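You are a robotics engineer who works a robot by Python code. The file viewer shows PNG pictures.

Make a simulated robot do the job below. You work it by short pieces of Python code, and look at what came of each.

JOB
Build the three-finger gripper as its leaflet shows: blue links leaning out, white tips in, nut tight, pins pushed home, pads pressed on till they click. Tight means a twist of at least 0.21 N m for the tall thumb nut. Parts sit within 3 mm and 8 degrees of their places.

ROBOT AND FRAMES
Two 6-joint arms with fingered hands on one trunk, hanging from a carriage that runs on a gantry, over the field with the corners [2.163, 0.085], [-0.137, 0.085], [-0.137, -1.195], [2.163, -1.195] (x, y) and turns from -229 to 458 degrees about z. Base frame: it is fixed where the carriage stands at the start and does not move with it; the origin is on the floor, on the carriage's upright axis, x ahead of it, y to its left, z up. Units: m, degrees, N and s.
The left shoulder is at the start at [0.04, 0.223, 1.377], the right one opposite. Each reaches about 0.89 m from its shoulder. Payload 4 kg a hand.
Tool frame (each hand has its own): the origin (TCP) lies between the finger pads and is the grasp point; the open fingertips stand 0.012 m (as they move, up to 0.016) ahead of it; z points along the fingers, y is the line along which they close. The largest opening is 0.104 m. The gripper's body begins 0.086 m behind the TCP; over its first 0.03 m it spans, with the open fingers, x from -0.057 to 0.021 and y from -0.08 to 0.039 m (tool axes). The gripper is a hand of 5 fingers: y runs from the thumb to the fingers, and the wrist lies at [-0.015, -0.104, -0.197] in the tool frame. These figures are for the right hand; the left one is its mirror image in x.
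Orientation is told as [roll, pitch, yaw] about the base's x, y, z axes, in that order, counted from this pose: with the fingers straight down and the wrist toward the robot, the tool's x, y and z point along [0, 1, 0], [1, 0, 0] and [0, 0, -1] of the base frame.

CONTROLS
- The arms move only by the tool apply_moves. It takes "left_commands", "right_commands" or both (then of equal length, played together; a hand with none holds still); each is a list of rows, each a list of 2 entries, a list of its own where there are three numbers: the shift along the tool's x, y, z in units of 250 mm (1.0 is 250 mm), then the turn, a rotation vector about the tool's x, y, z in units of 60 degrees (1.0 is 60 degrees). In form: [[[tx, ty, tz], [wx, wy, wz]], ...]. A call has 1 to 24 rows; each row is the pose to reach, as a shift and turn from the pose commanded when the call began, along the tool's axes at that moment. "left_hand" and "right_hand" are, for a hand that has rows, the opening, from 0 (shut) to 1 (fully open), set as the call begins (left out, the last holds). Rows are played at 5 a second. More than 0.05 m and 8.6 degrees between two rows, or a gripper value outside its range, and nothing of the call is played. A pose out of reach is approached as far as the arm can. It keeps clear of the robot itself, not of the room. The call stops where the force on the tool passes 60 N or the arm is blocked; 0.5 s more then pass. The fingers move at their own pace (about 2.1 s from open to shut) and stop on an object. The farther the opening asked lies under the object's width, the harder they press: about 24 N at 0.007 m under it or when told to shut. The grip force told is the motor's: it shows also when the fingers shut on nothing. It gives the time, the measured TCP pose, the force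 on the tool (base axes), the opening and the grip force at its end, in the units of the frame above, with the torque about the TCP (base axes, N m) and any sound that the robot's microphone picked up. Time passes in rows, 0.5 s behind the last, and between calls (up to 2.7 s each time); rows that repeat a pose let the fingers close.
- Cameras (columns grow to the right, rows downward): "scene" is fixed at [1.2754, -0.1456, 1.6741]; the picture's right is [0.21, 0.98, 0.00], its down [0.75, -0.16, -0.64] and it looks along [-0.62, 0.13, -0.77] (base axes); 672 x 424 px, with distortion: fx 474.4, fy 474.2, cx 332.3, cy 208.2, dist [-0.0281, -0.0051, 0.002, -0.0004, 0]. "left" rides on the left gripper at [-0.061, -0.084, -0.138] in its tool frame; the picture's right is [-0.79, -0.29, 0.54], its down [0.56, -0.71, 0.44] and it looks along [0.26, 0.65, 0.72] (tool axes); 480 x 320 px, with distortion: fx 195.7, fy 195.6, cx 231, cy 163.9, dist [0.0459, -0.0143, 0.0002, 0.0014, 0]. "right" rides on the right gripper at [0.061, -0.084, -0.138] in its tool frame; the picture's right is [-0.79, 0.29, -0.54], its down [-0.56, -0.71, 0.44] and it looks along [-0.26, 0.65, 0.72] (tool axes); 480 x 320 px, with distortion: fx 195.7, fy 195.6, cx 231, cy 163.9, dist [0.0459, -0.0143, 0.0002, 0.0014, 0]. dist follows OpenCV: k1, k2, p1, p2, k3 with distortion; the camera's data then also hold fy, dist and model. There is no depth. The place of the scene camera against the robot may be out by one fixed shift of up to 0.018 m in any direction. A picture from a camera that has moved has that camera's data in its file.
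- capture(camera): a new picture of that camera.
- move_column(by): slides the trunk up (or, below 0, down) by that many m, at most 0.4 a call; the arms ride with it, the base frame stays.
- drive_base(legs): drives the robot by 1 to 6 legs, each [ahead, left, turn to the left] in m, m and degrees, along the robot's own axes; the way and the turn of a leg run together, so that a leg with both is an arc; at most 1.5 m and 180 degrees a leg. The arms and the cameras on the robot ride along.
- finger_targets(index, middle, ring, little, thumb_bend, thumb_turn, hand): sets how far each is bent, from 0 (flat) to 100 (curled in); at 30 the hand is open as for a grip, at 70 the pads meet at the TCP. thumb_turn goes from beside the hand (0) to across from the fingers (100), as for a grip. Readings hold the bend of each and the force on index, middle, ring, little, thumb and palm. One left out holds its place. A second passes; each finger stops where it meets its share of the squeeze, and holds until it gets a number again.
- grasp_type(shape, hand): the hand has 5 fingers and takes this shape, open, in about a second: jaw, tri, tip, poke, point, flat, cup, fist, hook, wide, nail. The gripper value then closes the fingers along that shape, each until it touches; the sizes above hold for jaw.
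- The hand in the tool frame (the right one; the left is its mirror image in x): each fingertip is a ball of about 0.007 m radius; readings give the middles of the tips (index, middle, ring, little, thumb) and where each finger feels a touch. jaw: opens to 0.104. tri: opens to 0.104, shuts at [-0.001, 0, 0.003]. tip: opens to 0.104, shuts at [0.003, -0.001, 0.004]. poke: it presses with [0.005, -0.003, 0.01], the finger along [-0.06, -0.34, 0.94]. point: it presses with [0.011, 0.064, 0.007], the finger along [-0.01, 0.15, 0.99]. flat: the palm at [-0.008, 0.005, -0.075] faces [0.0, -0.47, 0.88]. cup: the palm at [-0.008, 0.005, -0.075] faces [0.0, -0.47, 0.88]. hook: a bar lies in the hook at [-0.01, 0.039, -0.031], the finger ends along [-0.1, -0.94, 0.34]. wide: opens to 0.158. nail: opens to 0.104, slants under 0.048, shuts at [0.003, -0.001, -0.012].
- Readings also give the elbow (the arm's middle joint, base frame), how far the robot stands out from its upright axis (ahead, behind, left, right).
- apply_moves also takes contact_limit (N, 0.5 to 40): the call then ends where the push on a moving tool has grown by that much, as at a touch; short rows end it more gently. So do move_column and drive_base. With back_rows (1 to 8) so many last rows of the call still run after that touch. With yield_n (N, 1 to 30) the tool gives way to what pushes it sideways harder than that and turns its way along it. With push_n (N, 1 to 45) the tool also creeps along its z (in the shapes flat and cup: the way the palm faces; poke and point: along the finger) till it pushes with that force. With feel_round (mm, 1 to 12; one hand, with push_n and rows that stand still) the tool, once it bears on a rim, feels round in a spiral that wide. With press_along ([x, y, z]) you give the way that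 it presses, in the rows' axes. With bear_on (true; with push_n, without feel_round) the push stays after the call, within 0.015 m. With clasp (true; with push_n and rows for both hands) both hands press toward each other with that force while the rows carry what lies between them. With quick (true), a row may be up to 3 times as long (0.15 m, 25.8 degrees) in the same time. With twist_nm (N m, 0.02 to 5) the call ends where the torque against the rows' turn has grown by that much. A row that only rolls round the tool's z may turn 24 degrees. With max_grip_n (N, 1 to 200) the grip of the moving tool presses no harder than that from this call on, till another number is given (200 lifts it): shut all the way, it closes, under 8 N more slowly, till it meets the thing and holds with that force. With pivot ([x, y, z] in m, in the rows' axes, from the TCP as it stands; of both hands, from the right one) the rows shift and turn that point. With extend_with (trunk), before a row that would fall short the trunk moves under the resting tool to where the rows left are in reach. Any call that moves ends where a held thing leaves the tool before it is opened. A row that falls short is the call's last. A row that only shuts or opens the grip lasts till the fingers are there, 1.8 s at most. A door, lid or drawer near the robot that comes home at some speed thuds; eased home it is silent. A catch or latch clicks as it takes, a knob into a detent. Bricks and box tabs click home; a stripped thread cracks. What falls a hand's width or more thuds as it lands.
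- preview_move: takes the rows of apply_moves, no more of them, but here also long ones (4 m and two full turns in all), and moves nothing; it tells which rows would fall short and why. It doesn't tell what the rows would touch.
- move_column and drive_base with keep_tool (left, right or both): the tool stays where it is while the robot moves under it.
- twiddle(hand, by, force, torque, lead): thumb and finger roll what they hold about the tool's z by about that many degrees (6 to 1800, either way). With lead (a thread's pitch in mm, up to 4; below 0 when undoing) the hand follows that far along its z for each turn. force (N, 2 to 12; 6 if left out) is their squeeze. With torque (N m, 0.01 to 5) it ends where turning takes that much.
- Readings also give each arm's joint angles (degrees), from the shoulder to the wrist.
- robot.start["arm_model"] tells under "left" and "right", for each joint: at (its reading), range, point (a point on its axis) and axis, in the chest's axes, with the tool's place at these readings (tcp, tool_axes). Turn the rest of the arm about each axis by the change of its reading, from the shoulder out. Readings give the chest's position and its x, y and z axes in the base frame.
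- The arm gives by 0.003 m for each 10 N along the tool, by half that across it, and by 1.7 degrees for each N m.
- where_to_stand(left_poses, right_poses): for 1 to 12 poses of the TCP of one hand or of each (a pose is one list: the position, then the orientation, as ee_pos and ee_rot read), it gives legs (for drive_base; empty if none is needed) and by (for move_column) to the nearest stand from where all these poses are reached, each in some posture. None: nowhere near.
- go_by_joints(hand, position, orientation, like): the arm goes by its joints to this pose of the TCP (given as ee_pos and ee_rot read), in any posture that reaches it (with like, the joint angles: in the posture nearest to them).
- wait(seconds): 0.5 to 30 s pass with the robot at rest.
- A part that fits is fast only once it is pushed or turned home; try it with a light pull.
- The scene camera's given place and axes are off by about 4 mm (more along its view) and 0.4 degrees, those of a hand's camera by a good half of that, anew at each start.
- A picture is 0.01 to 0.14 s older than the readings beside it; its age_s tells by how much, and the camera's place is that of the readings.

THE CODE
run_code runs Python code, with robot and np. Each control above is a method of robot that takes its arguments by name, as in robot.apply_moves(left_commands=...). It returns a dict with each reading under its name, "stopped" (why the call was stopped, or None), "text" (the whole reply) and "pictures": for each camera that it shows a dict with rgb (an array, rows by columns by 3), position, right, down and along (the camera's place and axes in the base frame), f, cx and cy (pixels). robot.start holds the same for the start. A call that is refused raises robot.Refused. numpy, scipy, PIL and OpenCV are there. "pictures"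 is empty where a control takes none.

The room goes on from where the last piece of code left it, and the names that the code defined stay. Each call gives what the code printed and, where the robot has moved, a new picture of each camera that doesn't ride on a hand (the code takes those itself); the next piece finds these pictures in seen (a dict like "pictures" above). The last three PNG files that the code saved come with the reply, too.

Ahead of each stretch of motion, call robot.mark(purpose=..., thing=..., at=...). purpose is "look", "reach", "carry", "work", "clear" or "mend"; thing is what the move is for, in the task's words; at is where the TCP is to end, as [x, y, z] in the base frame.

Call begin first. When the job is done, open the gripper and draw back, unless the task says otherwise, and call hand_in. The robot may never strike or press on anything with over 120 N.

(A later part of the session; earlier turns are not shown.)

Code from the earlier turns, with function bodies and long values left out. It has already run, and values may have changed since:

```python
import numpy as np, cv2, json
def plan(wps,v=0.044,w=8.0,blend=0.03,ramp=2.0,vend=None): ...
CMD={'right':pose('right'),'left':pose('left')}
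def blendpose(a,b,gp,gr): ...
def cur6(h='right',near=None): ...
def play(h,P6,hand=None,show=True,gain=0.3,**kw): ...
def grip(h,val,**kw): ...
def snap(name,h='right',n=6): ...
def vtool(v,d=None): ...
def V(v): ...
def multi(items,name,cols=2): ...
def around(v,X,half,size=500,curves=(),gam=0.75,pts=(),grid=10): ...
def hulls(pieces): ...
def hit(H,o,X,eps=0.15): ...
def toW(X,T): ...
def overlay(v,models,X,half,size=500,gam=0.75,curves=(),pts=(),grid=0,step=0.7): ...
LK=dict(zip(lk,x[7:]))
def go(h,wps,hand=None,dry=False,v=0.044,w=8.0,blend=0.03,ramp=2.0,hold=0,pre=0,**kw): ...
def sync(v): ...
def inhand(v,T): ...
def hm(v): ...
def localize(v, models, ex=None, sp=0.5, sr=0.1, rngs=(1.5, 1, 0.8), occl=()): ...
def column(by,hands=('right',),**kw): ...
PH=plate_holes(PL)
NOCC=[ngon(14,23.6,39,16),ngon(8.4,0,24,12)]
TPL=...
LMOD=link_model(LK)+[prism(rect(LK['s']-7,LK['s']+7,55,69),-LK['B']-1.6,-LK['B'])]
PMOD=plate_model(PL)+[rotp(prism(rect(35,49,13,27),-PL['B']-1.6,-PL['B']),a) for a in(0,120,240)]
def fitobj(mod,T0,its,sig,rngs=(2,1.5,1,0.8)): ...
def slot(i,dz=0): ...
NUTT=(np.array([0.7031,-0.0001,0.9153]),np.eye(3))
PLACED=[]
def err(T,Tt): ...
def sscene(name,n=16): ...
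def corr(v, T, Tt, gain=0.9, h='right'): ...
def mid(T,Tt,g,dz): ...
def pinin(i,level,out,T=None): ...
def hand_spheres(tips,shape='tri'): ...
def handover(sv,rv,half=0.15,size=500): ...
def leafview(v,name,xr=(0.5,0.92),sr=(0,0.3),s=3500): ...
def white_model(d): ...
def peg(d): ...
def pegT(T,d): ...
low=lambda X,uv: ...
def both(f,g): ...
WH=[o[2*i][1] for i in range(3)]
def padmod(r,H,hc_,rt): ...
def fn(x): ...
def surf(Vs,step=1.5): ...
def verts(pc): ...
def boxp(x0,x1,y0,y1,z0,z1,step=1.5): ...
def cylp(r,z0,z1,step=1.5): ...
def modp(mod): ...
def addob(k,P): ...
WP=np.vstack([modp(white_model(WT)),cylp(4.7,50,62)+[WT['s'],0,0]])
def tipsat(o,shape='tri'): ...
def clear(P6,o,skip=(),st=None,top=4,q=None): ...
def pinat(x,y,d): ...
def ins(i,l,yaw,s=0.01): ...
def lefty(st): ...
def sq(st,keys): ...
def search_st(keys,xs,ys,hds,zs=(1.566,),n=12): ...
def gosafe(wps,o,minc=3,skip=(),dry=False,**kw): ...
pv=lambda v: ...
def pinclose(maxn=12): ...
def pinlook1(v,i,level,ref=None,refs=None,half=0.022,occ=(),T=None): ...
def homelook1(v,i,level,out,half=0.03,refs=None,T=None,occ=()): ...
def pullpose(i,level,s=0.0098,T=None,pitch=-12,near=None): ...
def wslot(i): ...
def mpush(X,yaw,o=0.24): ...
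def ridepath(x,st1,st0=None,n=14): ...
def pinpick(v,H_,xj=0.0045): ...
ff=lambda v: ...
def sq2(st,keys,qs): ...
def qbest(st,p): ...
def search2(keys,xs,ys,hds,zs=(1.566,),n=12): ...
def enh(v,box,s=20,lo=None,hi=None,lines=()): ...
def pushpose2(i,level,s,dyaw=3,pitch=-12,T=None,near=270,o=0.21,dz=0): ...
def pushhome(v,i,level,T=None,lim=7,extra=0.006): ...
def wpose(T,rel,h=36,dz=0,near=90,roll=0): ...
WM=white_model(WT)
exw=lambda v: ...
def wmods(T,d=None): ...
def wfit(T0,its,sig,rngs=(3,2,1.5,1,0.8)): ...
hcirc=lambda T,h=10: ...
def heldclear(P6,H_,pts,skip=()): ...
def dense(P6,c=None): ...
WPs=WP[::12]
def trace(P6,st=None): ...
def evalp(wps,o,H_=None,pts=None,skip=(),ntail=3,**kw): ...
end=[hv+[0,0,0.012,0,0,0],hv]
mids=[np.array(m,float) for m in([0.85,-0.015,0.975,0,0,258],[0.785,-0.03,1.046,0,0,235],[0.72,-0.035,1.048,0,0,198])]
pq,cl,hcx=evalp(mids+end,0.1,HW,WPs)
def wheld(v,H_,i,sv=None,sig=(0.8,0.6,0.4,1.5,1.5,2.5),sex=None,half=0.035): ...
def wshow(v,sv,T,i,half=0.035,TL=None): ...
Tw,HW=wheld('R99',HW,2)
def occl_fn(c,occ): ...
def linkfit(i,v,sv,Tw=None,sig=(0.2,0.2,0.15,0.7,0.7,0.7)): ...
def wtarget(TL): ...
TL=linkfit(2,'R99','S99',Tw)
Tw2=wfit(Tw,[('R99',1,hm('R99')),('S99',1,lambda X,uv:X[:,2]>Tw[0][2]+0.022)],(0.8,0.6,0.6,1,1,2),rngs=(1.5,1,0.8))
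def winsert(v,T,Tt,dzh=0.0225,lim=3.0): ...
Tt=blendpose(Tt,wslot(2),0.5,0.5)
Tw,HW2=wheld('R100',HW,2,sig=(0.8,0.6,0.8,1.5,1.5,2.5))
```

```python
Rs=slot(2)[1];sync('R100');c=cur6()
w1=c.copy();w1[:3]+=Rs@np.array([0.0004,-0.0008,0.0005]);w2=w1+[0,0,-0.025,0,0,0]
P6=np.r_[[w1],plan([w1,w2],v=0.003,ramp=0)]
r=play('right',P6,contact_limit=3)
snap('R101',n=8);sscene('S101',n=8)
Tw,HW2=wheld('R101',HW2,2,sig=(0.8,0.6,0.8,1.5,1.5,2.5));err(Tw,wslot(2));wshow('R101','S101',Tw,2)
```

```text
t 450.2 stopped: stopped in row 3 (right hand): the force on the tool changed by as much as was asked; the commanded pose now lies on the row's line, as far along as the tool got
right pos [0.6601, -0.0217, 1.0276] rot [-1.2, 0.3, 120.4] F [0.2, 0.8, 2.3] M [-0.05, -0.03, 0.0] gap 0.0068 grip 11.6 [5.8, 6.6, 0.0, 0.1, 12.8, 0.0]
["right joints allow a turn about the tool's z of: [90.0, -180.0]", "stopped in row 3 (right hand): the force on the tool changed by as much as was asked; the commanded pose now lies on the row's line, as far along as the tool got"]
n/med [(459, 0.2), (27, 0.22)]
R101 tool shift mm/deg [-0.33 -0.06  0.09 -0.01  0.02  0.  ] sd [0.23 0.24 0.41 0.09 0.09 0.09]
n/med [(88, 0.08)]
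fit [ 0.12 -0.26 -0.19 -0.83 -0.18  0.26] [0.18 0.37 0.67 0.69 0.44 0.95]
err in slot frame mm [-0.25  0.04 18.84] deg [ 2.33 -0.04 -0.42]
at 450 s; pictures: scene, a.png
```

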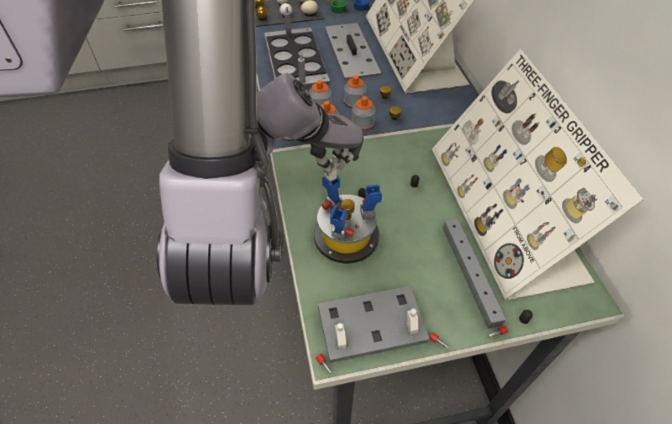

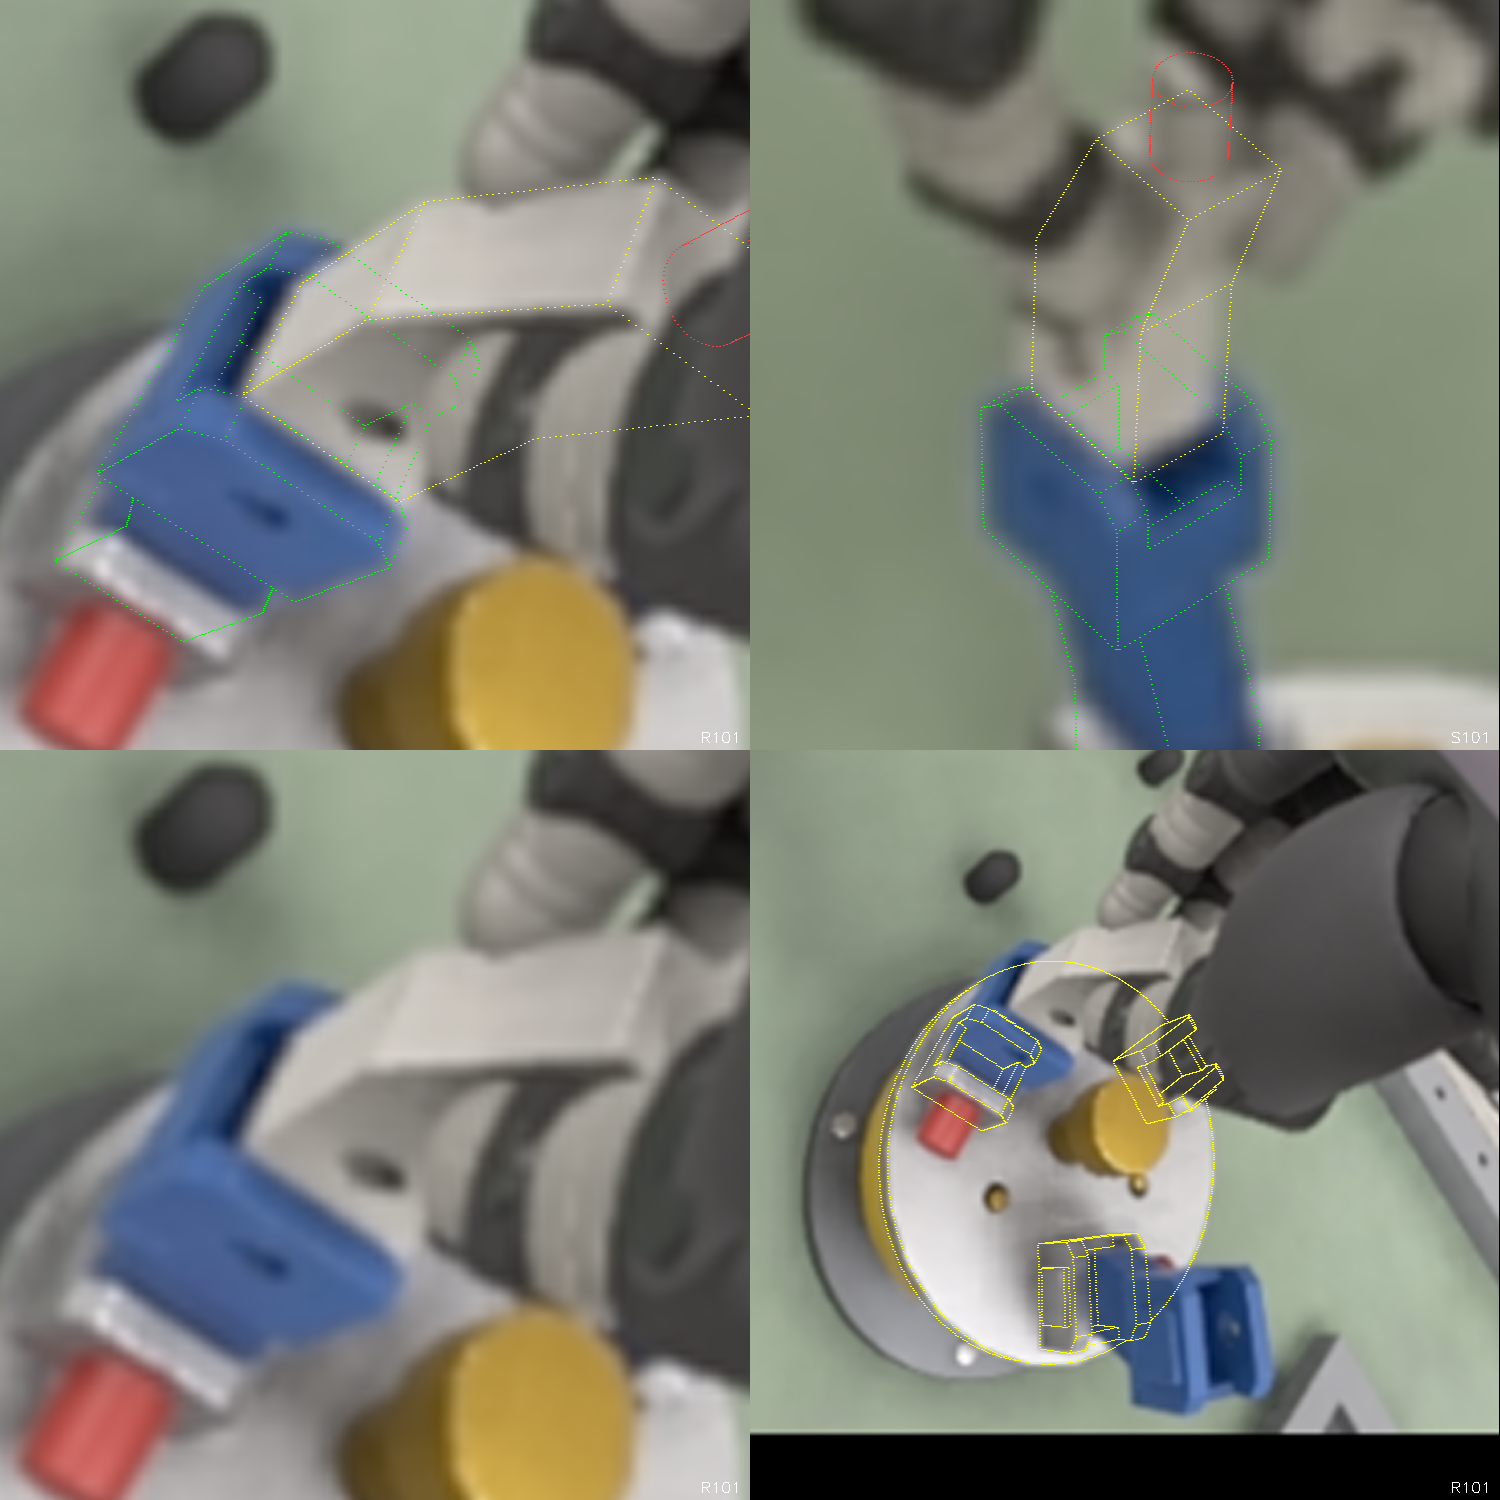

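```python
sscene('S101',n=16)
t_,R_=vtool('R101');T0=(t_+R_@HW[0],R_@HW[1]);err(T0,wslot(2))
T0=(T0[0]+[0,0,wslot(2)[0][2]+0.0201-T0[0][2]],T0[1])
def sex_(X,uv): 
    L=(X-T0[0])@T0[1]*1e3;return ~((L[:,1]<0)&(L[:,2]<27)|(L[:,2]<2))
for sg in((1,1,0.1,1,1,2),(1,1,0.6,0.5,0.5,2)):
  for its in([('R101',1,hm('R101'))],[('R101',1,hm('R101')),('S101',1.5,sex_)],[('S101',1.5,sex_)]):
    Tw=wfit(T0,its,sg,rngs=(1.5,1,0.8));err(Tw,wslot(2))
Tw=wfit(T0,[('R101',1,hm('R101')),('S101',1.5,sex_)],(1,1,0.1,1,1,2),rngs=(1.5,1,0.8))
f=wslot(2)[0]+[0,0,0.022]
multi([overlay('R101',wmods(Tw)+[(LMOD,slot(2))],f,0.022,750),overlay('S101',wmods(Tw)+[(LMOD,slot(2))],f,0.025,750),around('R101',f,0.022,750,grid=0),around('S101',f,0.025,750,grid=0)],'a.png',2)
```

```text
err in slot frame mm [-0.12 -0.83 19.36] deg [ 0.06  0.17 -0.08]
n/med [(87, 0.16)]
fit [ 0.4  -1.15 -0.   -0.82 -0.51 -0.7 ] [0.19 0.27 0.1  0.75 0.54 0.96]
err in slot frame mm [ 0.06  0.37 20.1 ] deg [ 1.03  0.24 -0.77]
n/med [(87, 0.19), (41, 0.28)]
fit [ 0.39 -1.22  0.01 -0.21 -0.53 -0.68] [0.19 0.22 0.1  0.76 0.57 0.93]
err in slot frame mm [ 0.1   0.43 20.11] deg [ 0.49  0.55 -0.76]
n/med [(50, 0.1)]
fit [-0.56 -1.36  0.    0.13 -0.03  0.1 ] [0.53 0.34 0.1  0.93 0.89 1.73]
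err in slot frame mm [ 1.01  0.11 20.1 ] deg [-0.05  0.26  0.02]
n/med [(83, 0.19)]
fit [ 0.35 -1.06 -0.13 -0.18 -0.08 -0.62] [0.17 0.38 0.57 0.47 0.41 1.02]
err in slot frame mm [ 0.06  0.27 19.97] deg [ 0.25  0.16 -0.7 ]
n/med [(84, 0.18), (48, 0.25)]
fit [ 0.3  -1.45  0.51 -0.07 -0.12 -0.45] [0.16 0.27 0.39 0.46 0.4  0.97]
err in slot frame mm [ 0.28  0.59 20.61] deg [ 0.18  0.25 -0.53]
n/med [(50, 0.1)]
fit [-0.57 -1.4   0.08  0.03 -0.01  0.13] [0.6  0.32 0.54 0.49 0.49 1.72]
err in slot frame mm [ 1.03  0.14 20.18] deg [0.03 0.19 0.05]
n/med [(87, 0.19), (41, 0.28)]
fit [ 0.39 -1.22  0.01 -0.21 -0.53 -0.68] [0.19 0.22 0.1  0.76 0.57 0.93]
at 450 s; pictures: a.png
```

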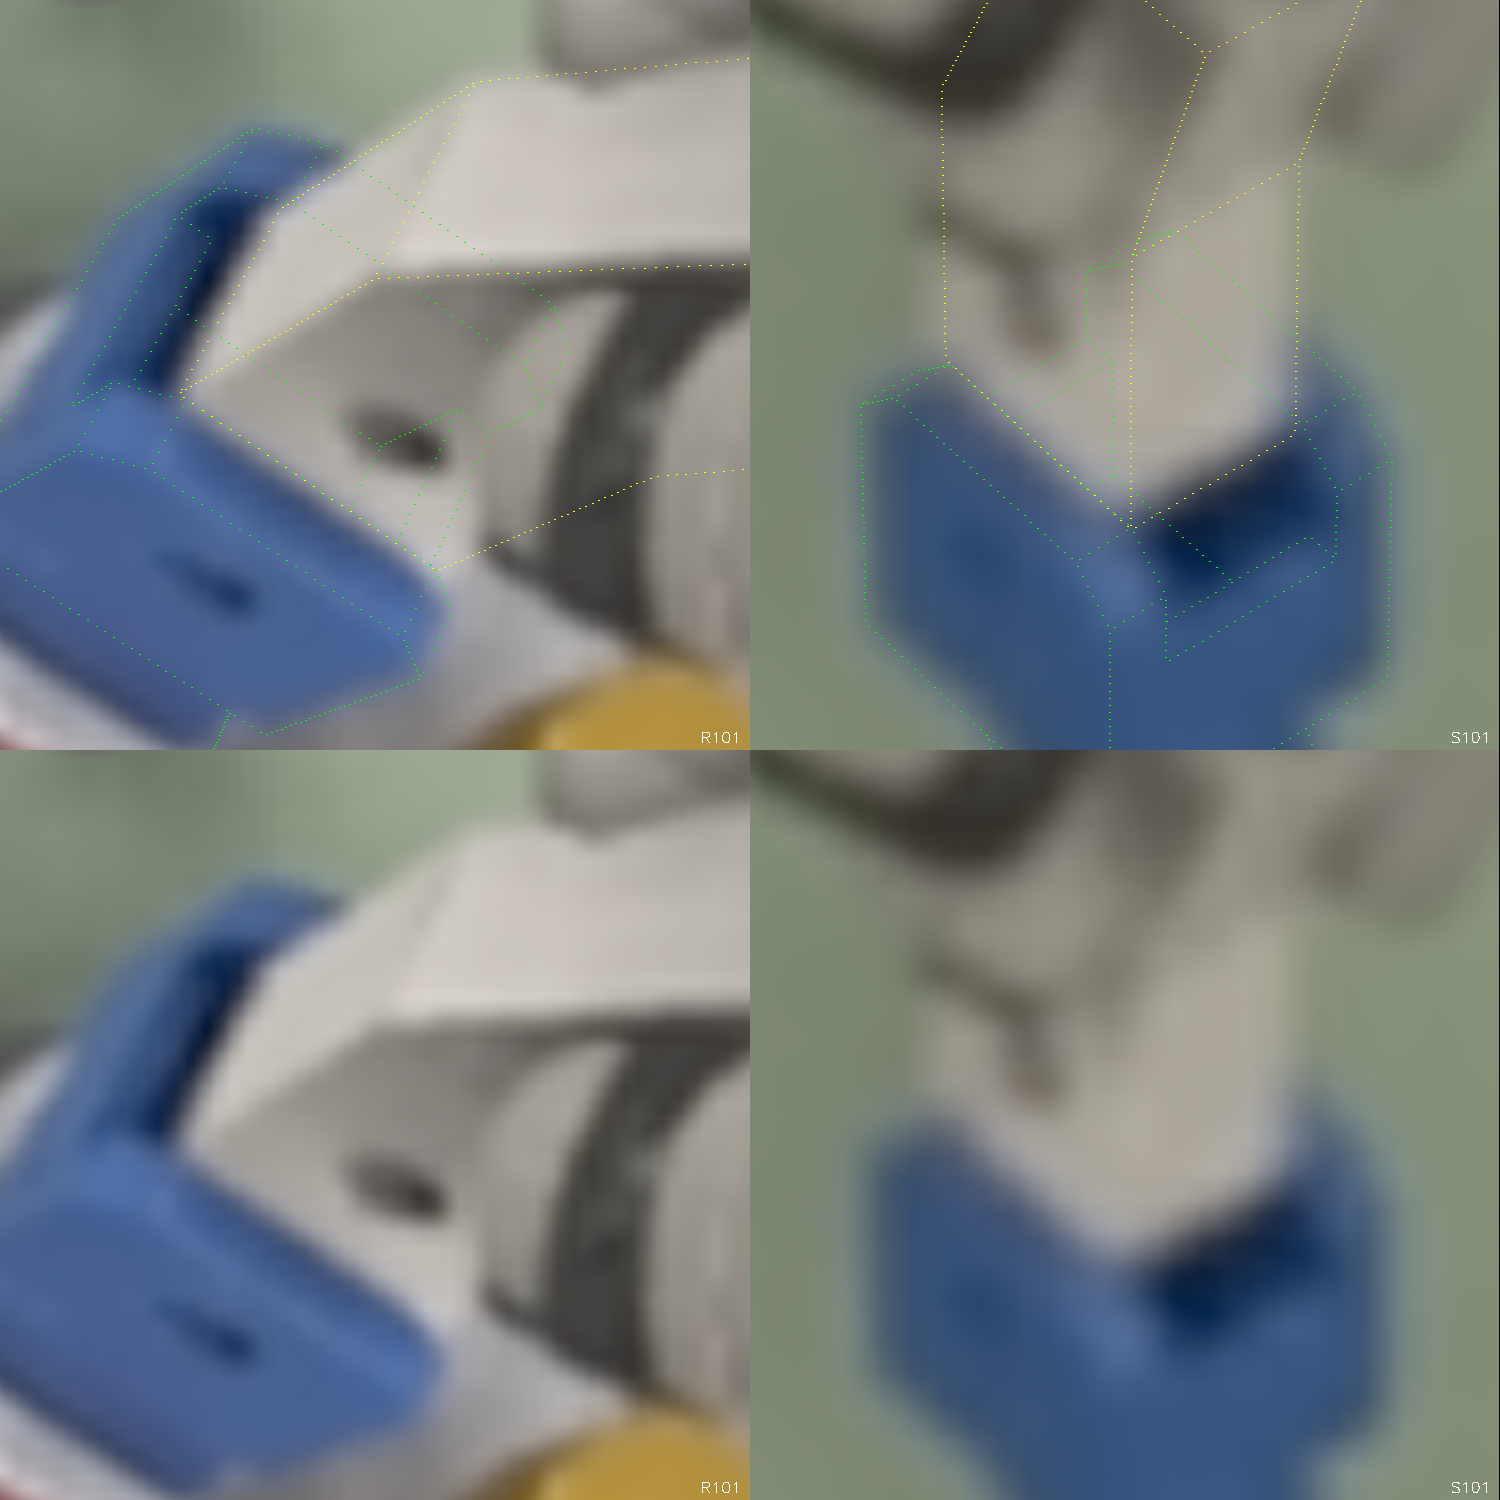

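```python
sync('R101');c=cur6();w1=c+[0,0,0.002,0,0,0];w2=w1.copy();w2[:3]+=Rs@np.array([-0.0002,-0.0009,0.0])
r=play('right',[w1,w2],gain=0)
snap('R102',n=10);sscene('S102',n=12)
def wmeasure(v,sv,H_,i,sig=(1,1,0.5,0.7,0.7,2),sexf=None,show=True):
    t,R=vtool(v);T0=(t+R@H_[0],R@H_[1])
    localize(v,[(PMOD,TPL),(PH,TPL)],occl=[(WM,T0),(NOCC,NUTT)]+PLACED)
    t,R=vtool(v);T0=(t+R@H_[0],R@H_[1])
    def sex_(X,uv):
        L=(X-T0[0])@T0[1]*1e3;return ~(L[:,2]<(22 if sexf is None else sexf))
    Ta=wfit(T0,[(v,1,hm(v))],sig,rngs=(2,1.5,1,0.8));err(Ta,wslot(i));Tb=Ta
    if sv: Tb=wfit(T0,[(v,1,hm(v)),(sv,1.2,sex_)],sig,rngs=(2,1.5,1,0.8));err(Tb,wslot(i))
    f=wslot(i)[0]+[0,0,0.022];sv=sv or v
    if show: multi([overlay(v,wmods(Tb)+[(LMOD,slot(i))],f,0.025,750),overlay(sv,wmods(Tb)+[(LMOD,slot(i))],f,0.03,750),around(v,f,0.025,750,grid=0),around(sv,f,0.03,750,grid=0)],'a.png',2)
    return Ta,Tb
Ta,Tb=wmeasure('R102','S102',HW,2)
```

```text
t 450.8 stopped: None
right pos [0.659, -0.0211, 1.0286] rot [-1.0, 0.3, 120.4] F [0.9, 0.5, 0.0] M [0.0, 0.01, -0.02] gap 0.0068 grip 12.4 [5.7, 6.6, 0.1, 0.0, 12.3, 0.1]
["right joints allow a turn about the tool's z of: [90.0, -180.0]"]
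  meas-cmd mm [-0.3  0.1 -1.2]
n/med [(465, 0.19), (29, 0.19)]
R102 tool shift mm/deg [ 0.35  0.04  0.21  0.   -0.04  0.01] sd [0.23 0.23 0.41 0.09 0.09 0.09]
n/med [(83, 0.1)]
fit [ 0.25 -0.56 -0.03 -0.46 -0.23 -0.62] [0.18 0.33 0.48 0.57 0.47 0.92]
err in slot frame mm [-0.68 -1.04 20.67] deg [ 0.56  0.12 -0.71]
n/med [(83, 0.16), (47, 0.49)]
fit [ 0.25 -0.68  0.16 -0.39 -0.21 -0.71] [0.18 0.3  0.46 0.57 0.47 0.89]
err in slot frame mm [-0.62 -0.93 20.87] deg [ 0.48  0.14 -0.79]
at 451 s; pictures: scene, a.png
```

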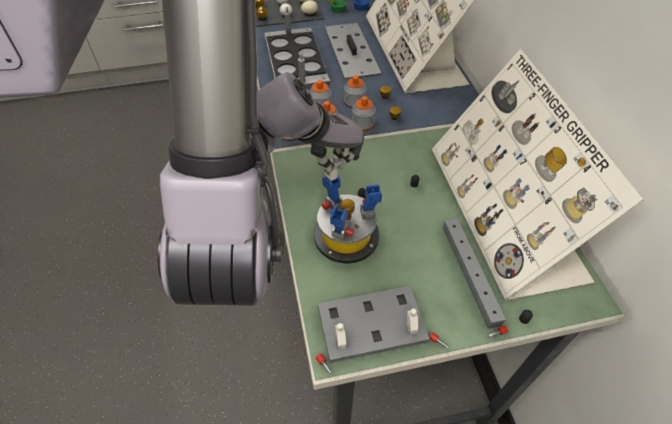

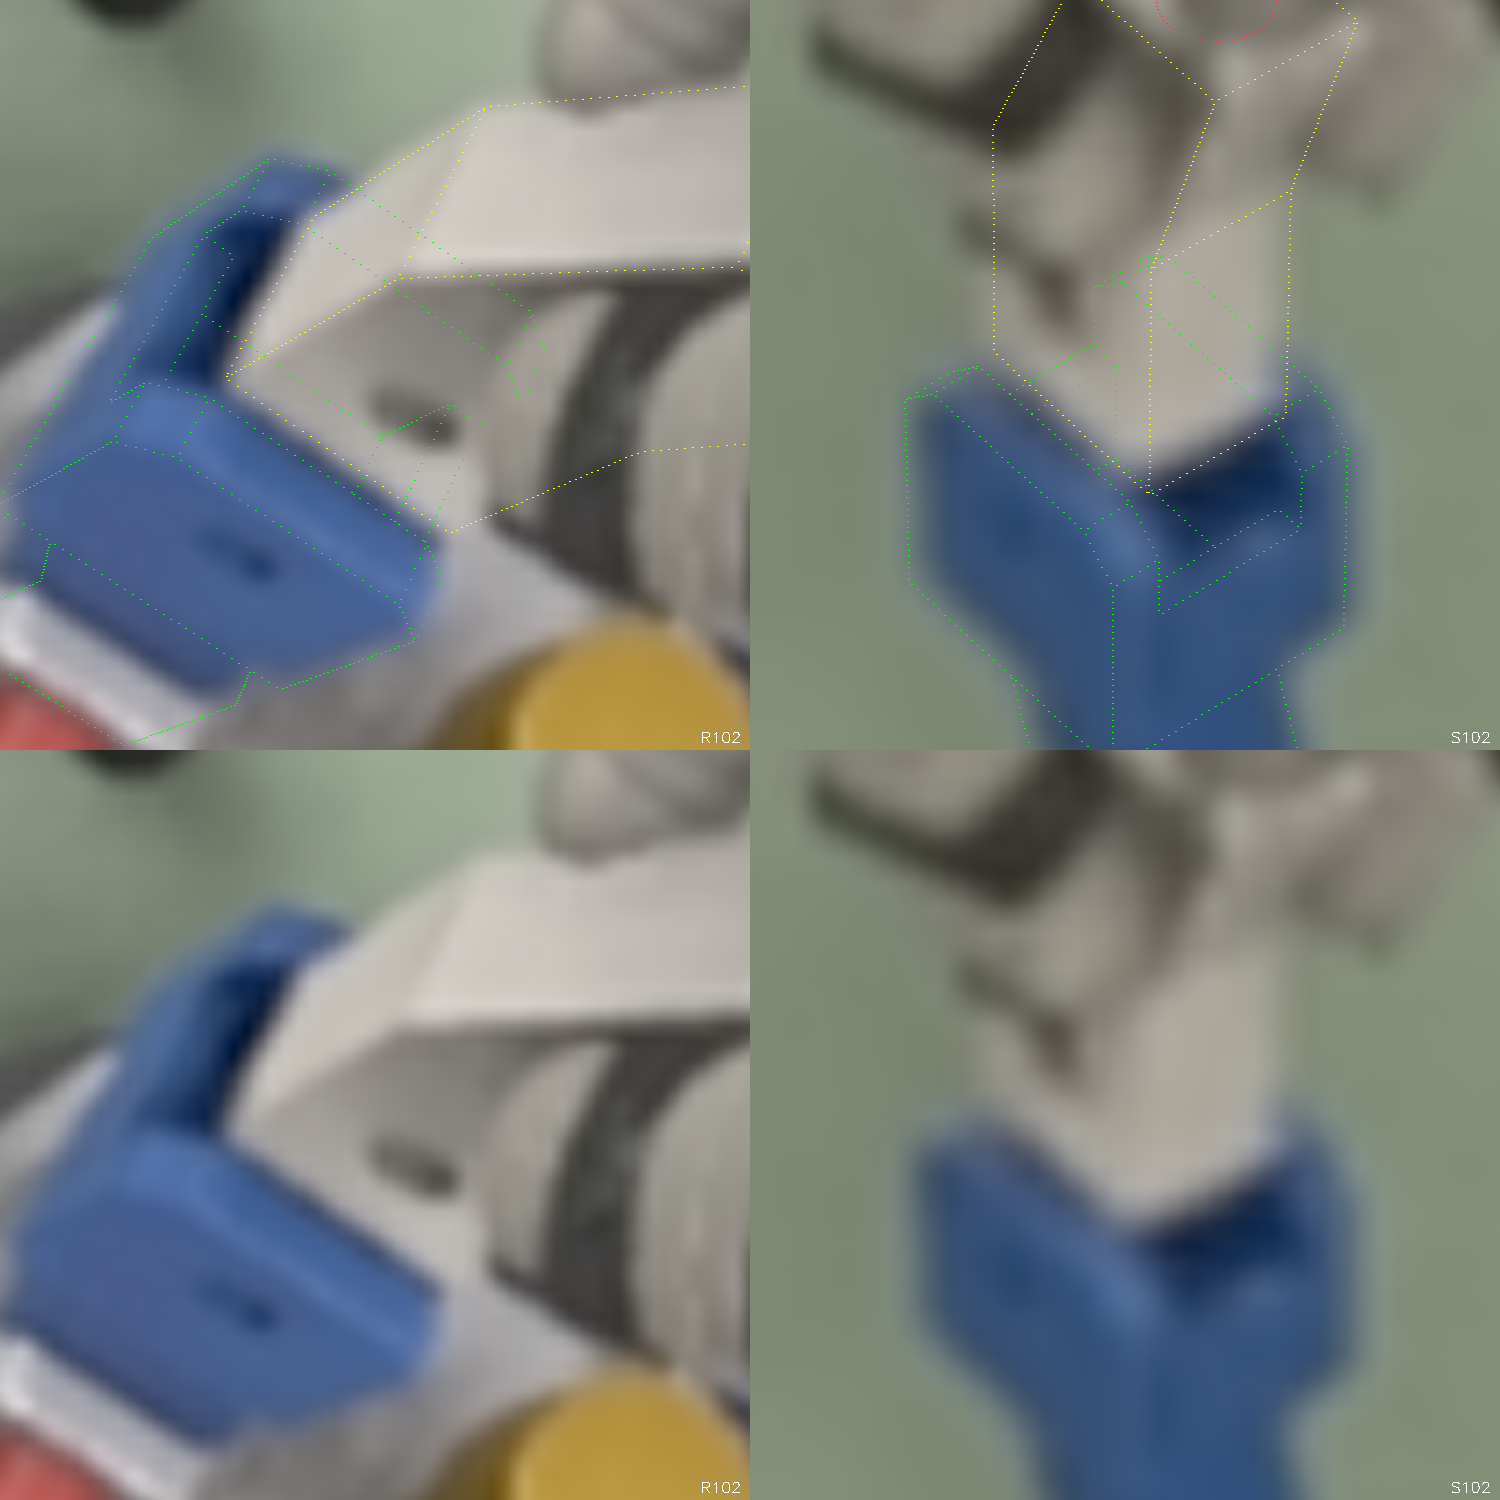

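```python
c=cur6();w1=c.copy();w1[:3]+=Rs@np.array([0.0002,0.0001,-0.005]);w2=w1+[0,0,-0.0215,0,0,0]
r=go('right',[w1,w2],v=0.0025,ramp=0,blend=0.0005,contact_limit=3)
snap('R103',n=10);sscene('S103',n=8)
Ta,Tb=wmeasure('R103','S103',HW,2)
```

```text
rows 11 ik err 0.0mm margin 18 maxdq 1 elbow z 1.29 qend [-29.  -4. 100. -40. -52.  68.]
t 453.7 stopped: stopped in row 11 (right hand): the force on the tool changed by as much as was asked; the commanded pose now lies on the row's line, as far along as the tool got
right pos [0.6594, -0.0199, 1.005] rot [-1.0, 0.3, 120.4] F [0.3, 0.1, -0.2] M [0.01, 0.04, 0.01] gap 0.0078 grip 12.3 [6.4, 6.6, 0.1, 0.0, 13.3, 0.0]
["right joints allow a turn about the tool's z of: [100.0, -190.0]", "stopped in row 11 (right hand): the force on the tool changed by as much as was asked; the commanded pose now lies on the row's line, as far along as the tool got"]
n/med [(455, 0.3), (21, 0.3)]
R103 tool shift mm/deg [-0.41 -0.35  0.1  -0.03  0.01 -0.01] sd [0.21 0.22 0.41 0.1  0.09 0.09]
n/med [(67, 0.08)]
fit [0.18 0.04 0.   0.24 0.41 0.52] [0.23 0.47 0.48 0.59 0.48 1.17]
err in slot frame mm [-0.1  -2.16 -3.16] deg [-0.38 -0.15  0.45]
n/med [(67, 0.11), (35, 0.47)]
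fit [ 0.2  -0.02  0.01  0.22  0.4   0.32] [0.23 0.44 0.45 0.58 0.47 1.14]
err in slot frame mm [-0.09 -2.1  -3.15] deg [-0.35 -0.15  0.25]
at 454 s; pictures: scene, a.png
```

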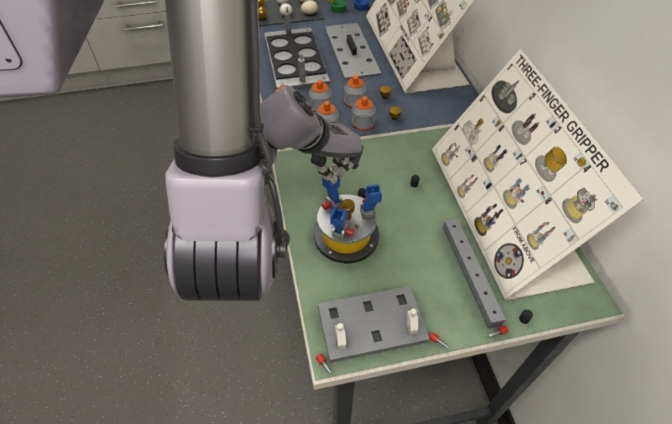

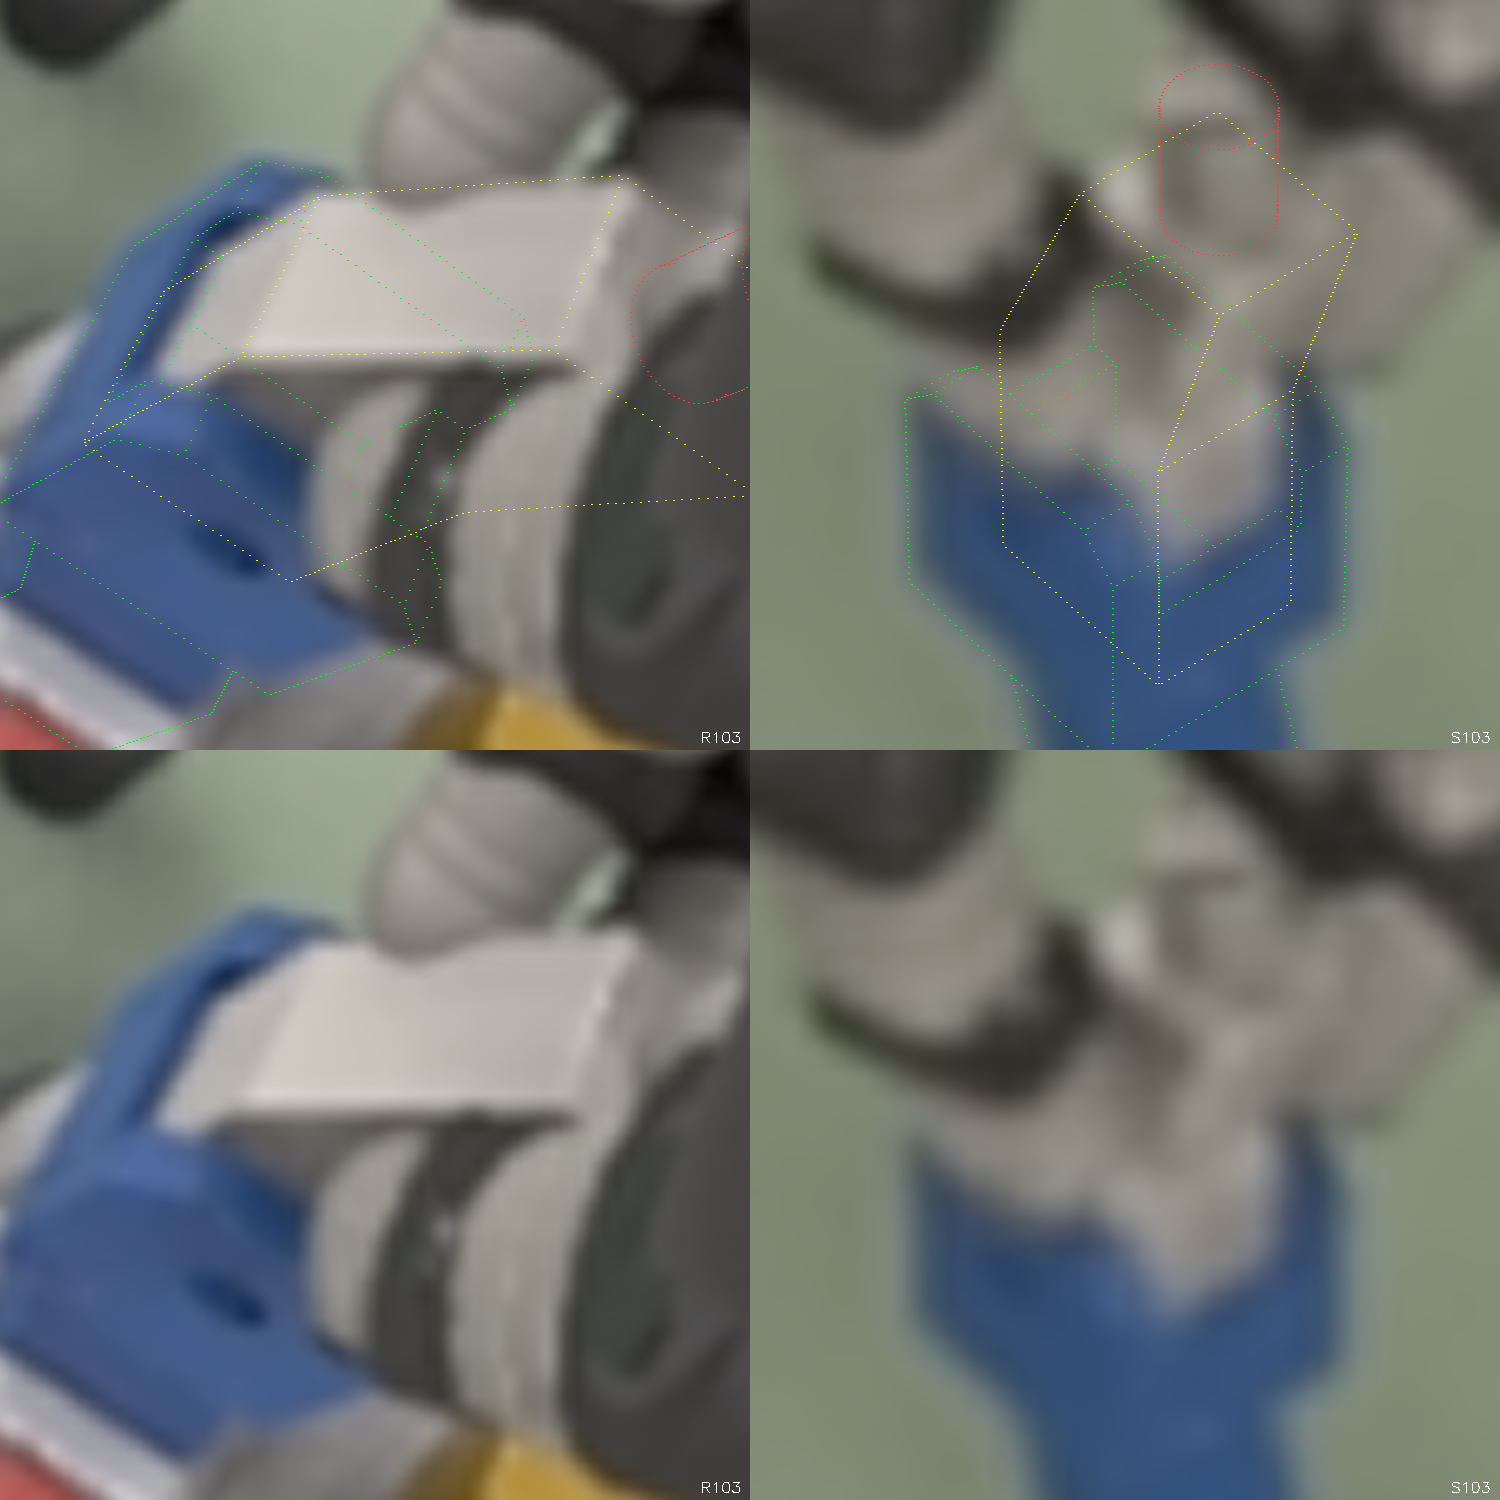

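```python
sync('R103')
robot.mark(purpose='clear',thing='white tip in slot 2',at=[0.66,-0.02,1.05])
r=grip('right',0.28)
addob('wslot2',toW(WP,wslot(2)))
snap('R104',n=8);sscene('S104',n=8)
Ta,Tb=wmeasure('R104','S104',inhand('R104',wslot(2)),2,sig=(0.5,0.4,2,1.5,1.5,1.5))
g=wpose(WH[0],90,near=90);c=cur6(near=120)
wps=[c+[0,0,0.045,0,0,0],np.r_[0.75,-0.045,1.05,0,0,105],np.r_[0.86,-0.065,0.98,0,0,92],g+[-0.01,0,0.05,0,0,0],g+[0,0,0.036,0,0,0]]
pq,cl,_=evalp(wps,0.28)
```

```text
t 455.1 stopped: None
right pos [0.6595, -0.02, 1.0048] rot [-1.0, 0.3, 120.4] F [1.0, -0.1, -0.7] M [0.01, 0.01, 0.01] gap 0.0283 grip 0.0 [0.0, 0.0, 0.0, 0.0, 0.0, 0.0]
["right joints allow a turn about the tool's z of: [100.0, -190.0]"]
  meas-cmd mm [ 0.7  0.9 -0.5]
n/med [(453, 0.3), (16, 0.32)]
R104 tool shift mm/deg [-0.24 -0.27  0.12 -0.02  0.01 -0.02] sd [0.21 0.22 0.41 0.1  0.09 0.09]
n/med [(87, 0.21)]
fit [ 0.06 -0.   -0.5   0.59  1.1  -0.84] [0.27 0.38 1.04 0.96 0.56 1.01]
err in slot frame mm [ 0.3   0.17 -0.37] deg [-1.01 -0.72 -0.85]
n/med [(86, 0.16), (36, 0.21)]
fit [ 0.1   0.08 -0.93  0.28  1.04 -0.73] [0.27 0.33 0.86 0.87 0.55 0.98]
err in slot frame mm [ 0.23  0.11 -0.81] deg [-0.71 -0.81 -0.74]
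10 (11, 10) [('wslot2', 6.0, 'thumb'), ('link2', 7.5, 'thumb')] None
at 455 s; pictures: scene, a.png
```

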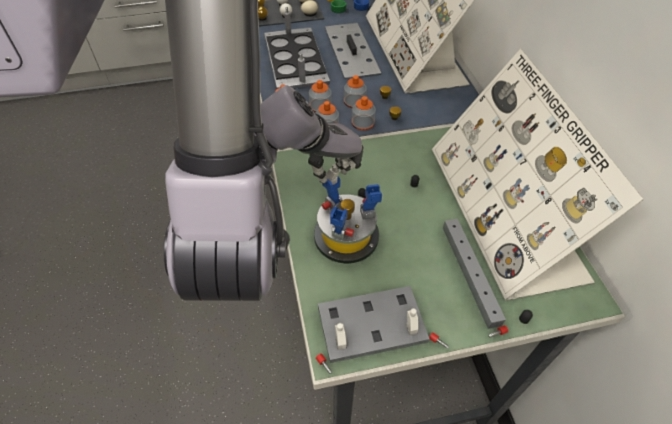

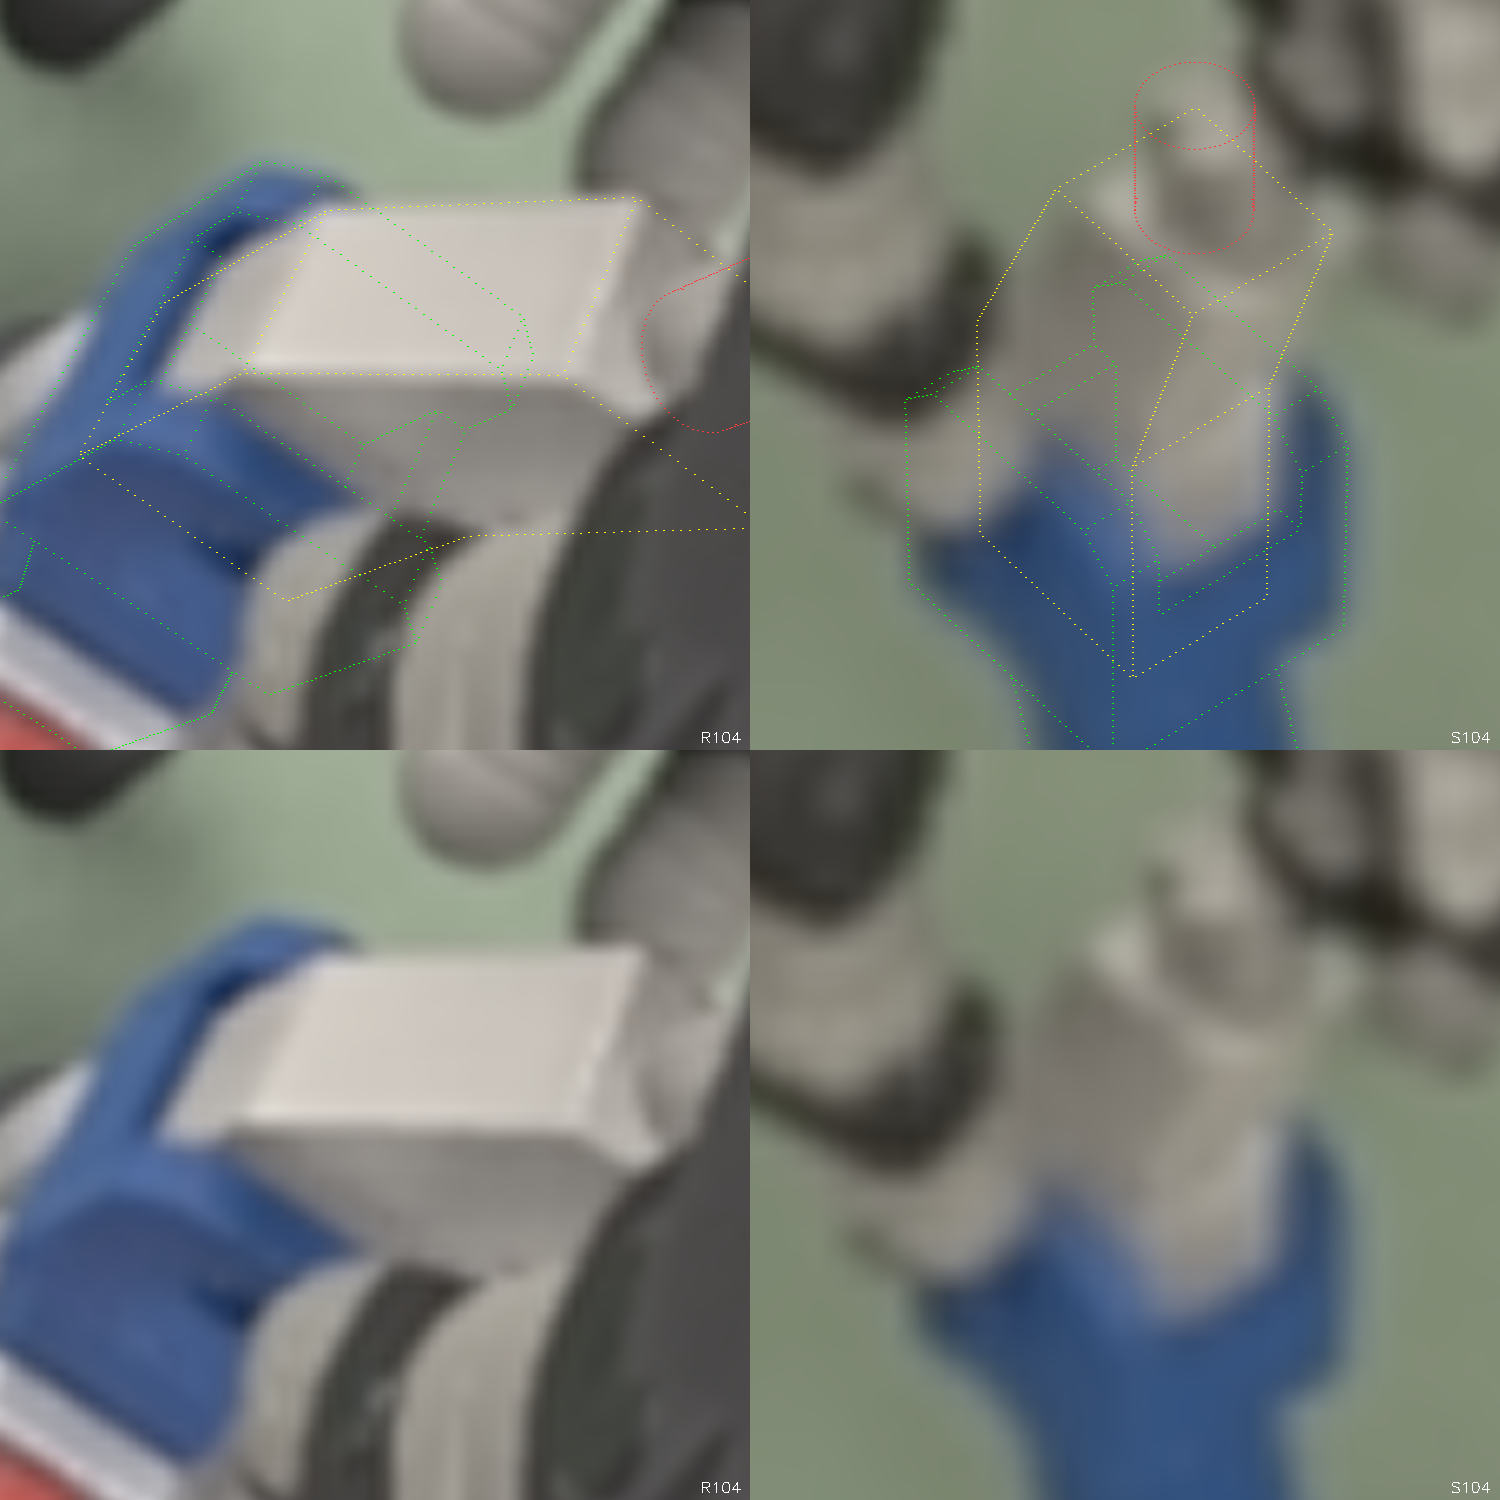

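```python
robot.mark(purpose='reach',thing='white tip',at=g[:3].round(3).tolist())
assert pq[0]>8
r=gosafe(wps,0.28,minc=4,blend=0.02)
snap('R105');sscene('S105',n=8)
Tw=wfit(WH[0],[('R105',1,exw('R105'))],(3,3,0.5,0.5,0.5,1))
multi([overlay('R105',wmods(Tw),Tw[0]+[0,0,0.035],0.045,750),overlay('S105',wmods(wslot(2))+[(LMOD,slot(2))],wslot(2)[0]+[0,0,0.025],0.05,750)],'a.png',2)
```

```text
clear [('wslot2', 6.0, 'thumb', 0), ('white0', 13.1, 'thumb', 9), ('link2', 22.9, 'thumb', 0), ('link0', 30.5, 'index', 4)]
rows 10 ik err 0.0mm margin 11 maxdq 10 elbow z 1.30 qend [-53.  -5.  83. -66. -44. 133.]
t 456.2 stopped: None
right pos [0.7156, -0.0354, 1.051] rot [-0.2, 0.1, 111.0] F [0.3, -0.7, 0.4] M [0.0, 0.02, -0.01] gap 0.0285 grip 0.0 [0.1, 0.1, 0.0, 0.1, 0.0, 0.1]
["right hand out of reach, approached as far as the arm can: row 4 (row 4: the arm would meet the robot's body; short by 0.042 m and 6.0 degrees)", "right joints allow a turn about the tool's z of: [0.0, -190.0]"]
  meas-cmd mm [-216.8   29.   122.6]
n/med []
fit [0. 0. 0. 0. 0. 0.] [3.  3.  0.5 0.5 0.5 1. ]
at 456 s; pictures: scene, a.png
```

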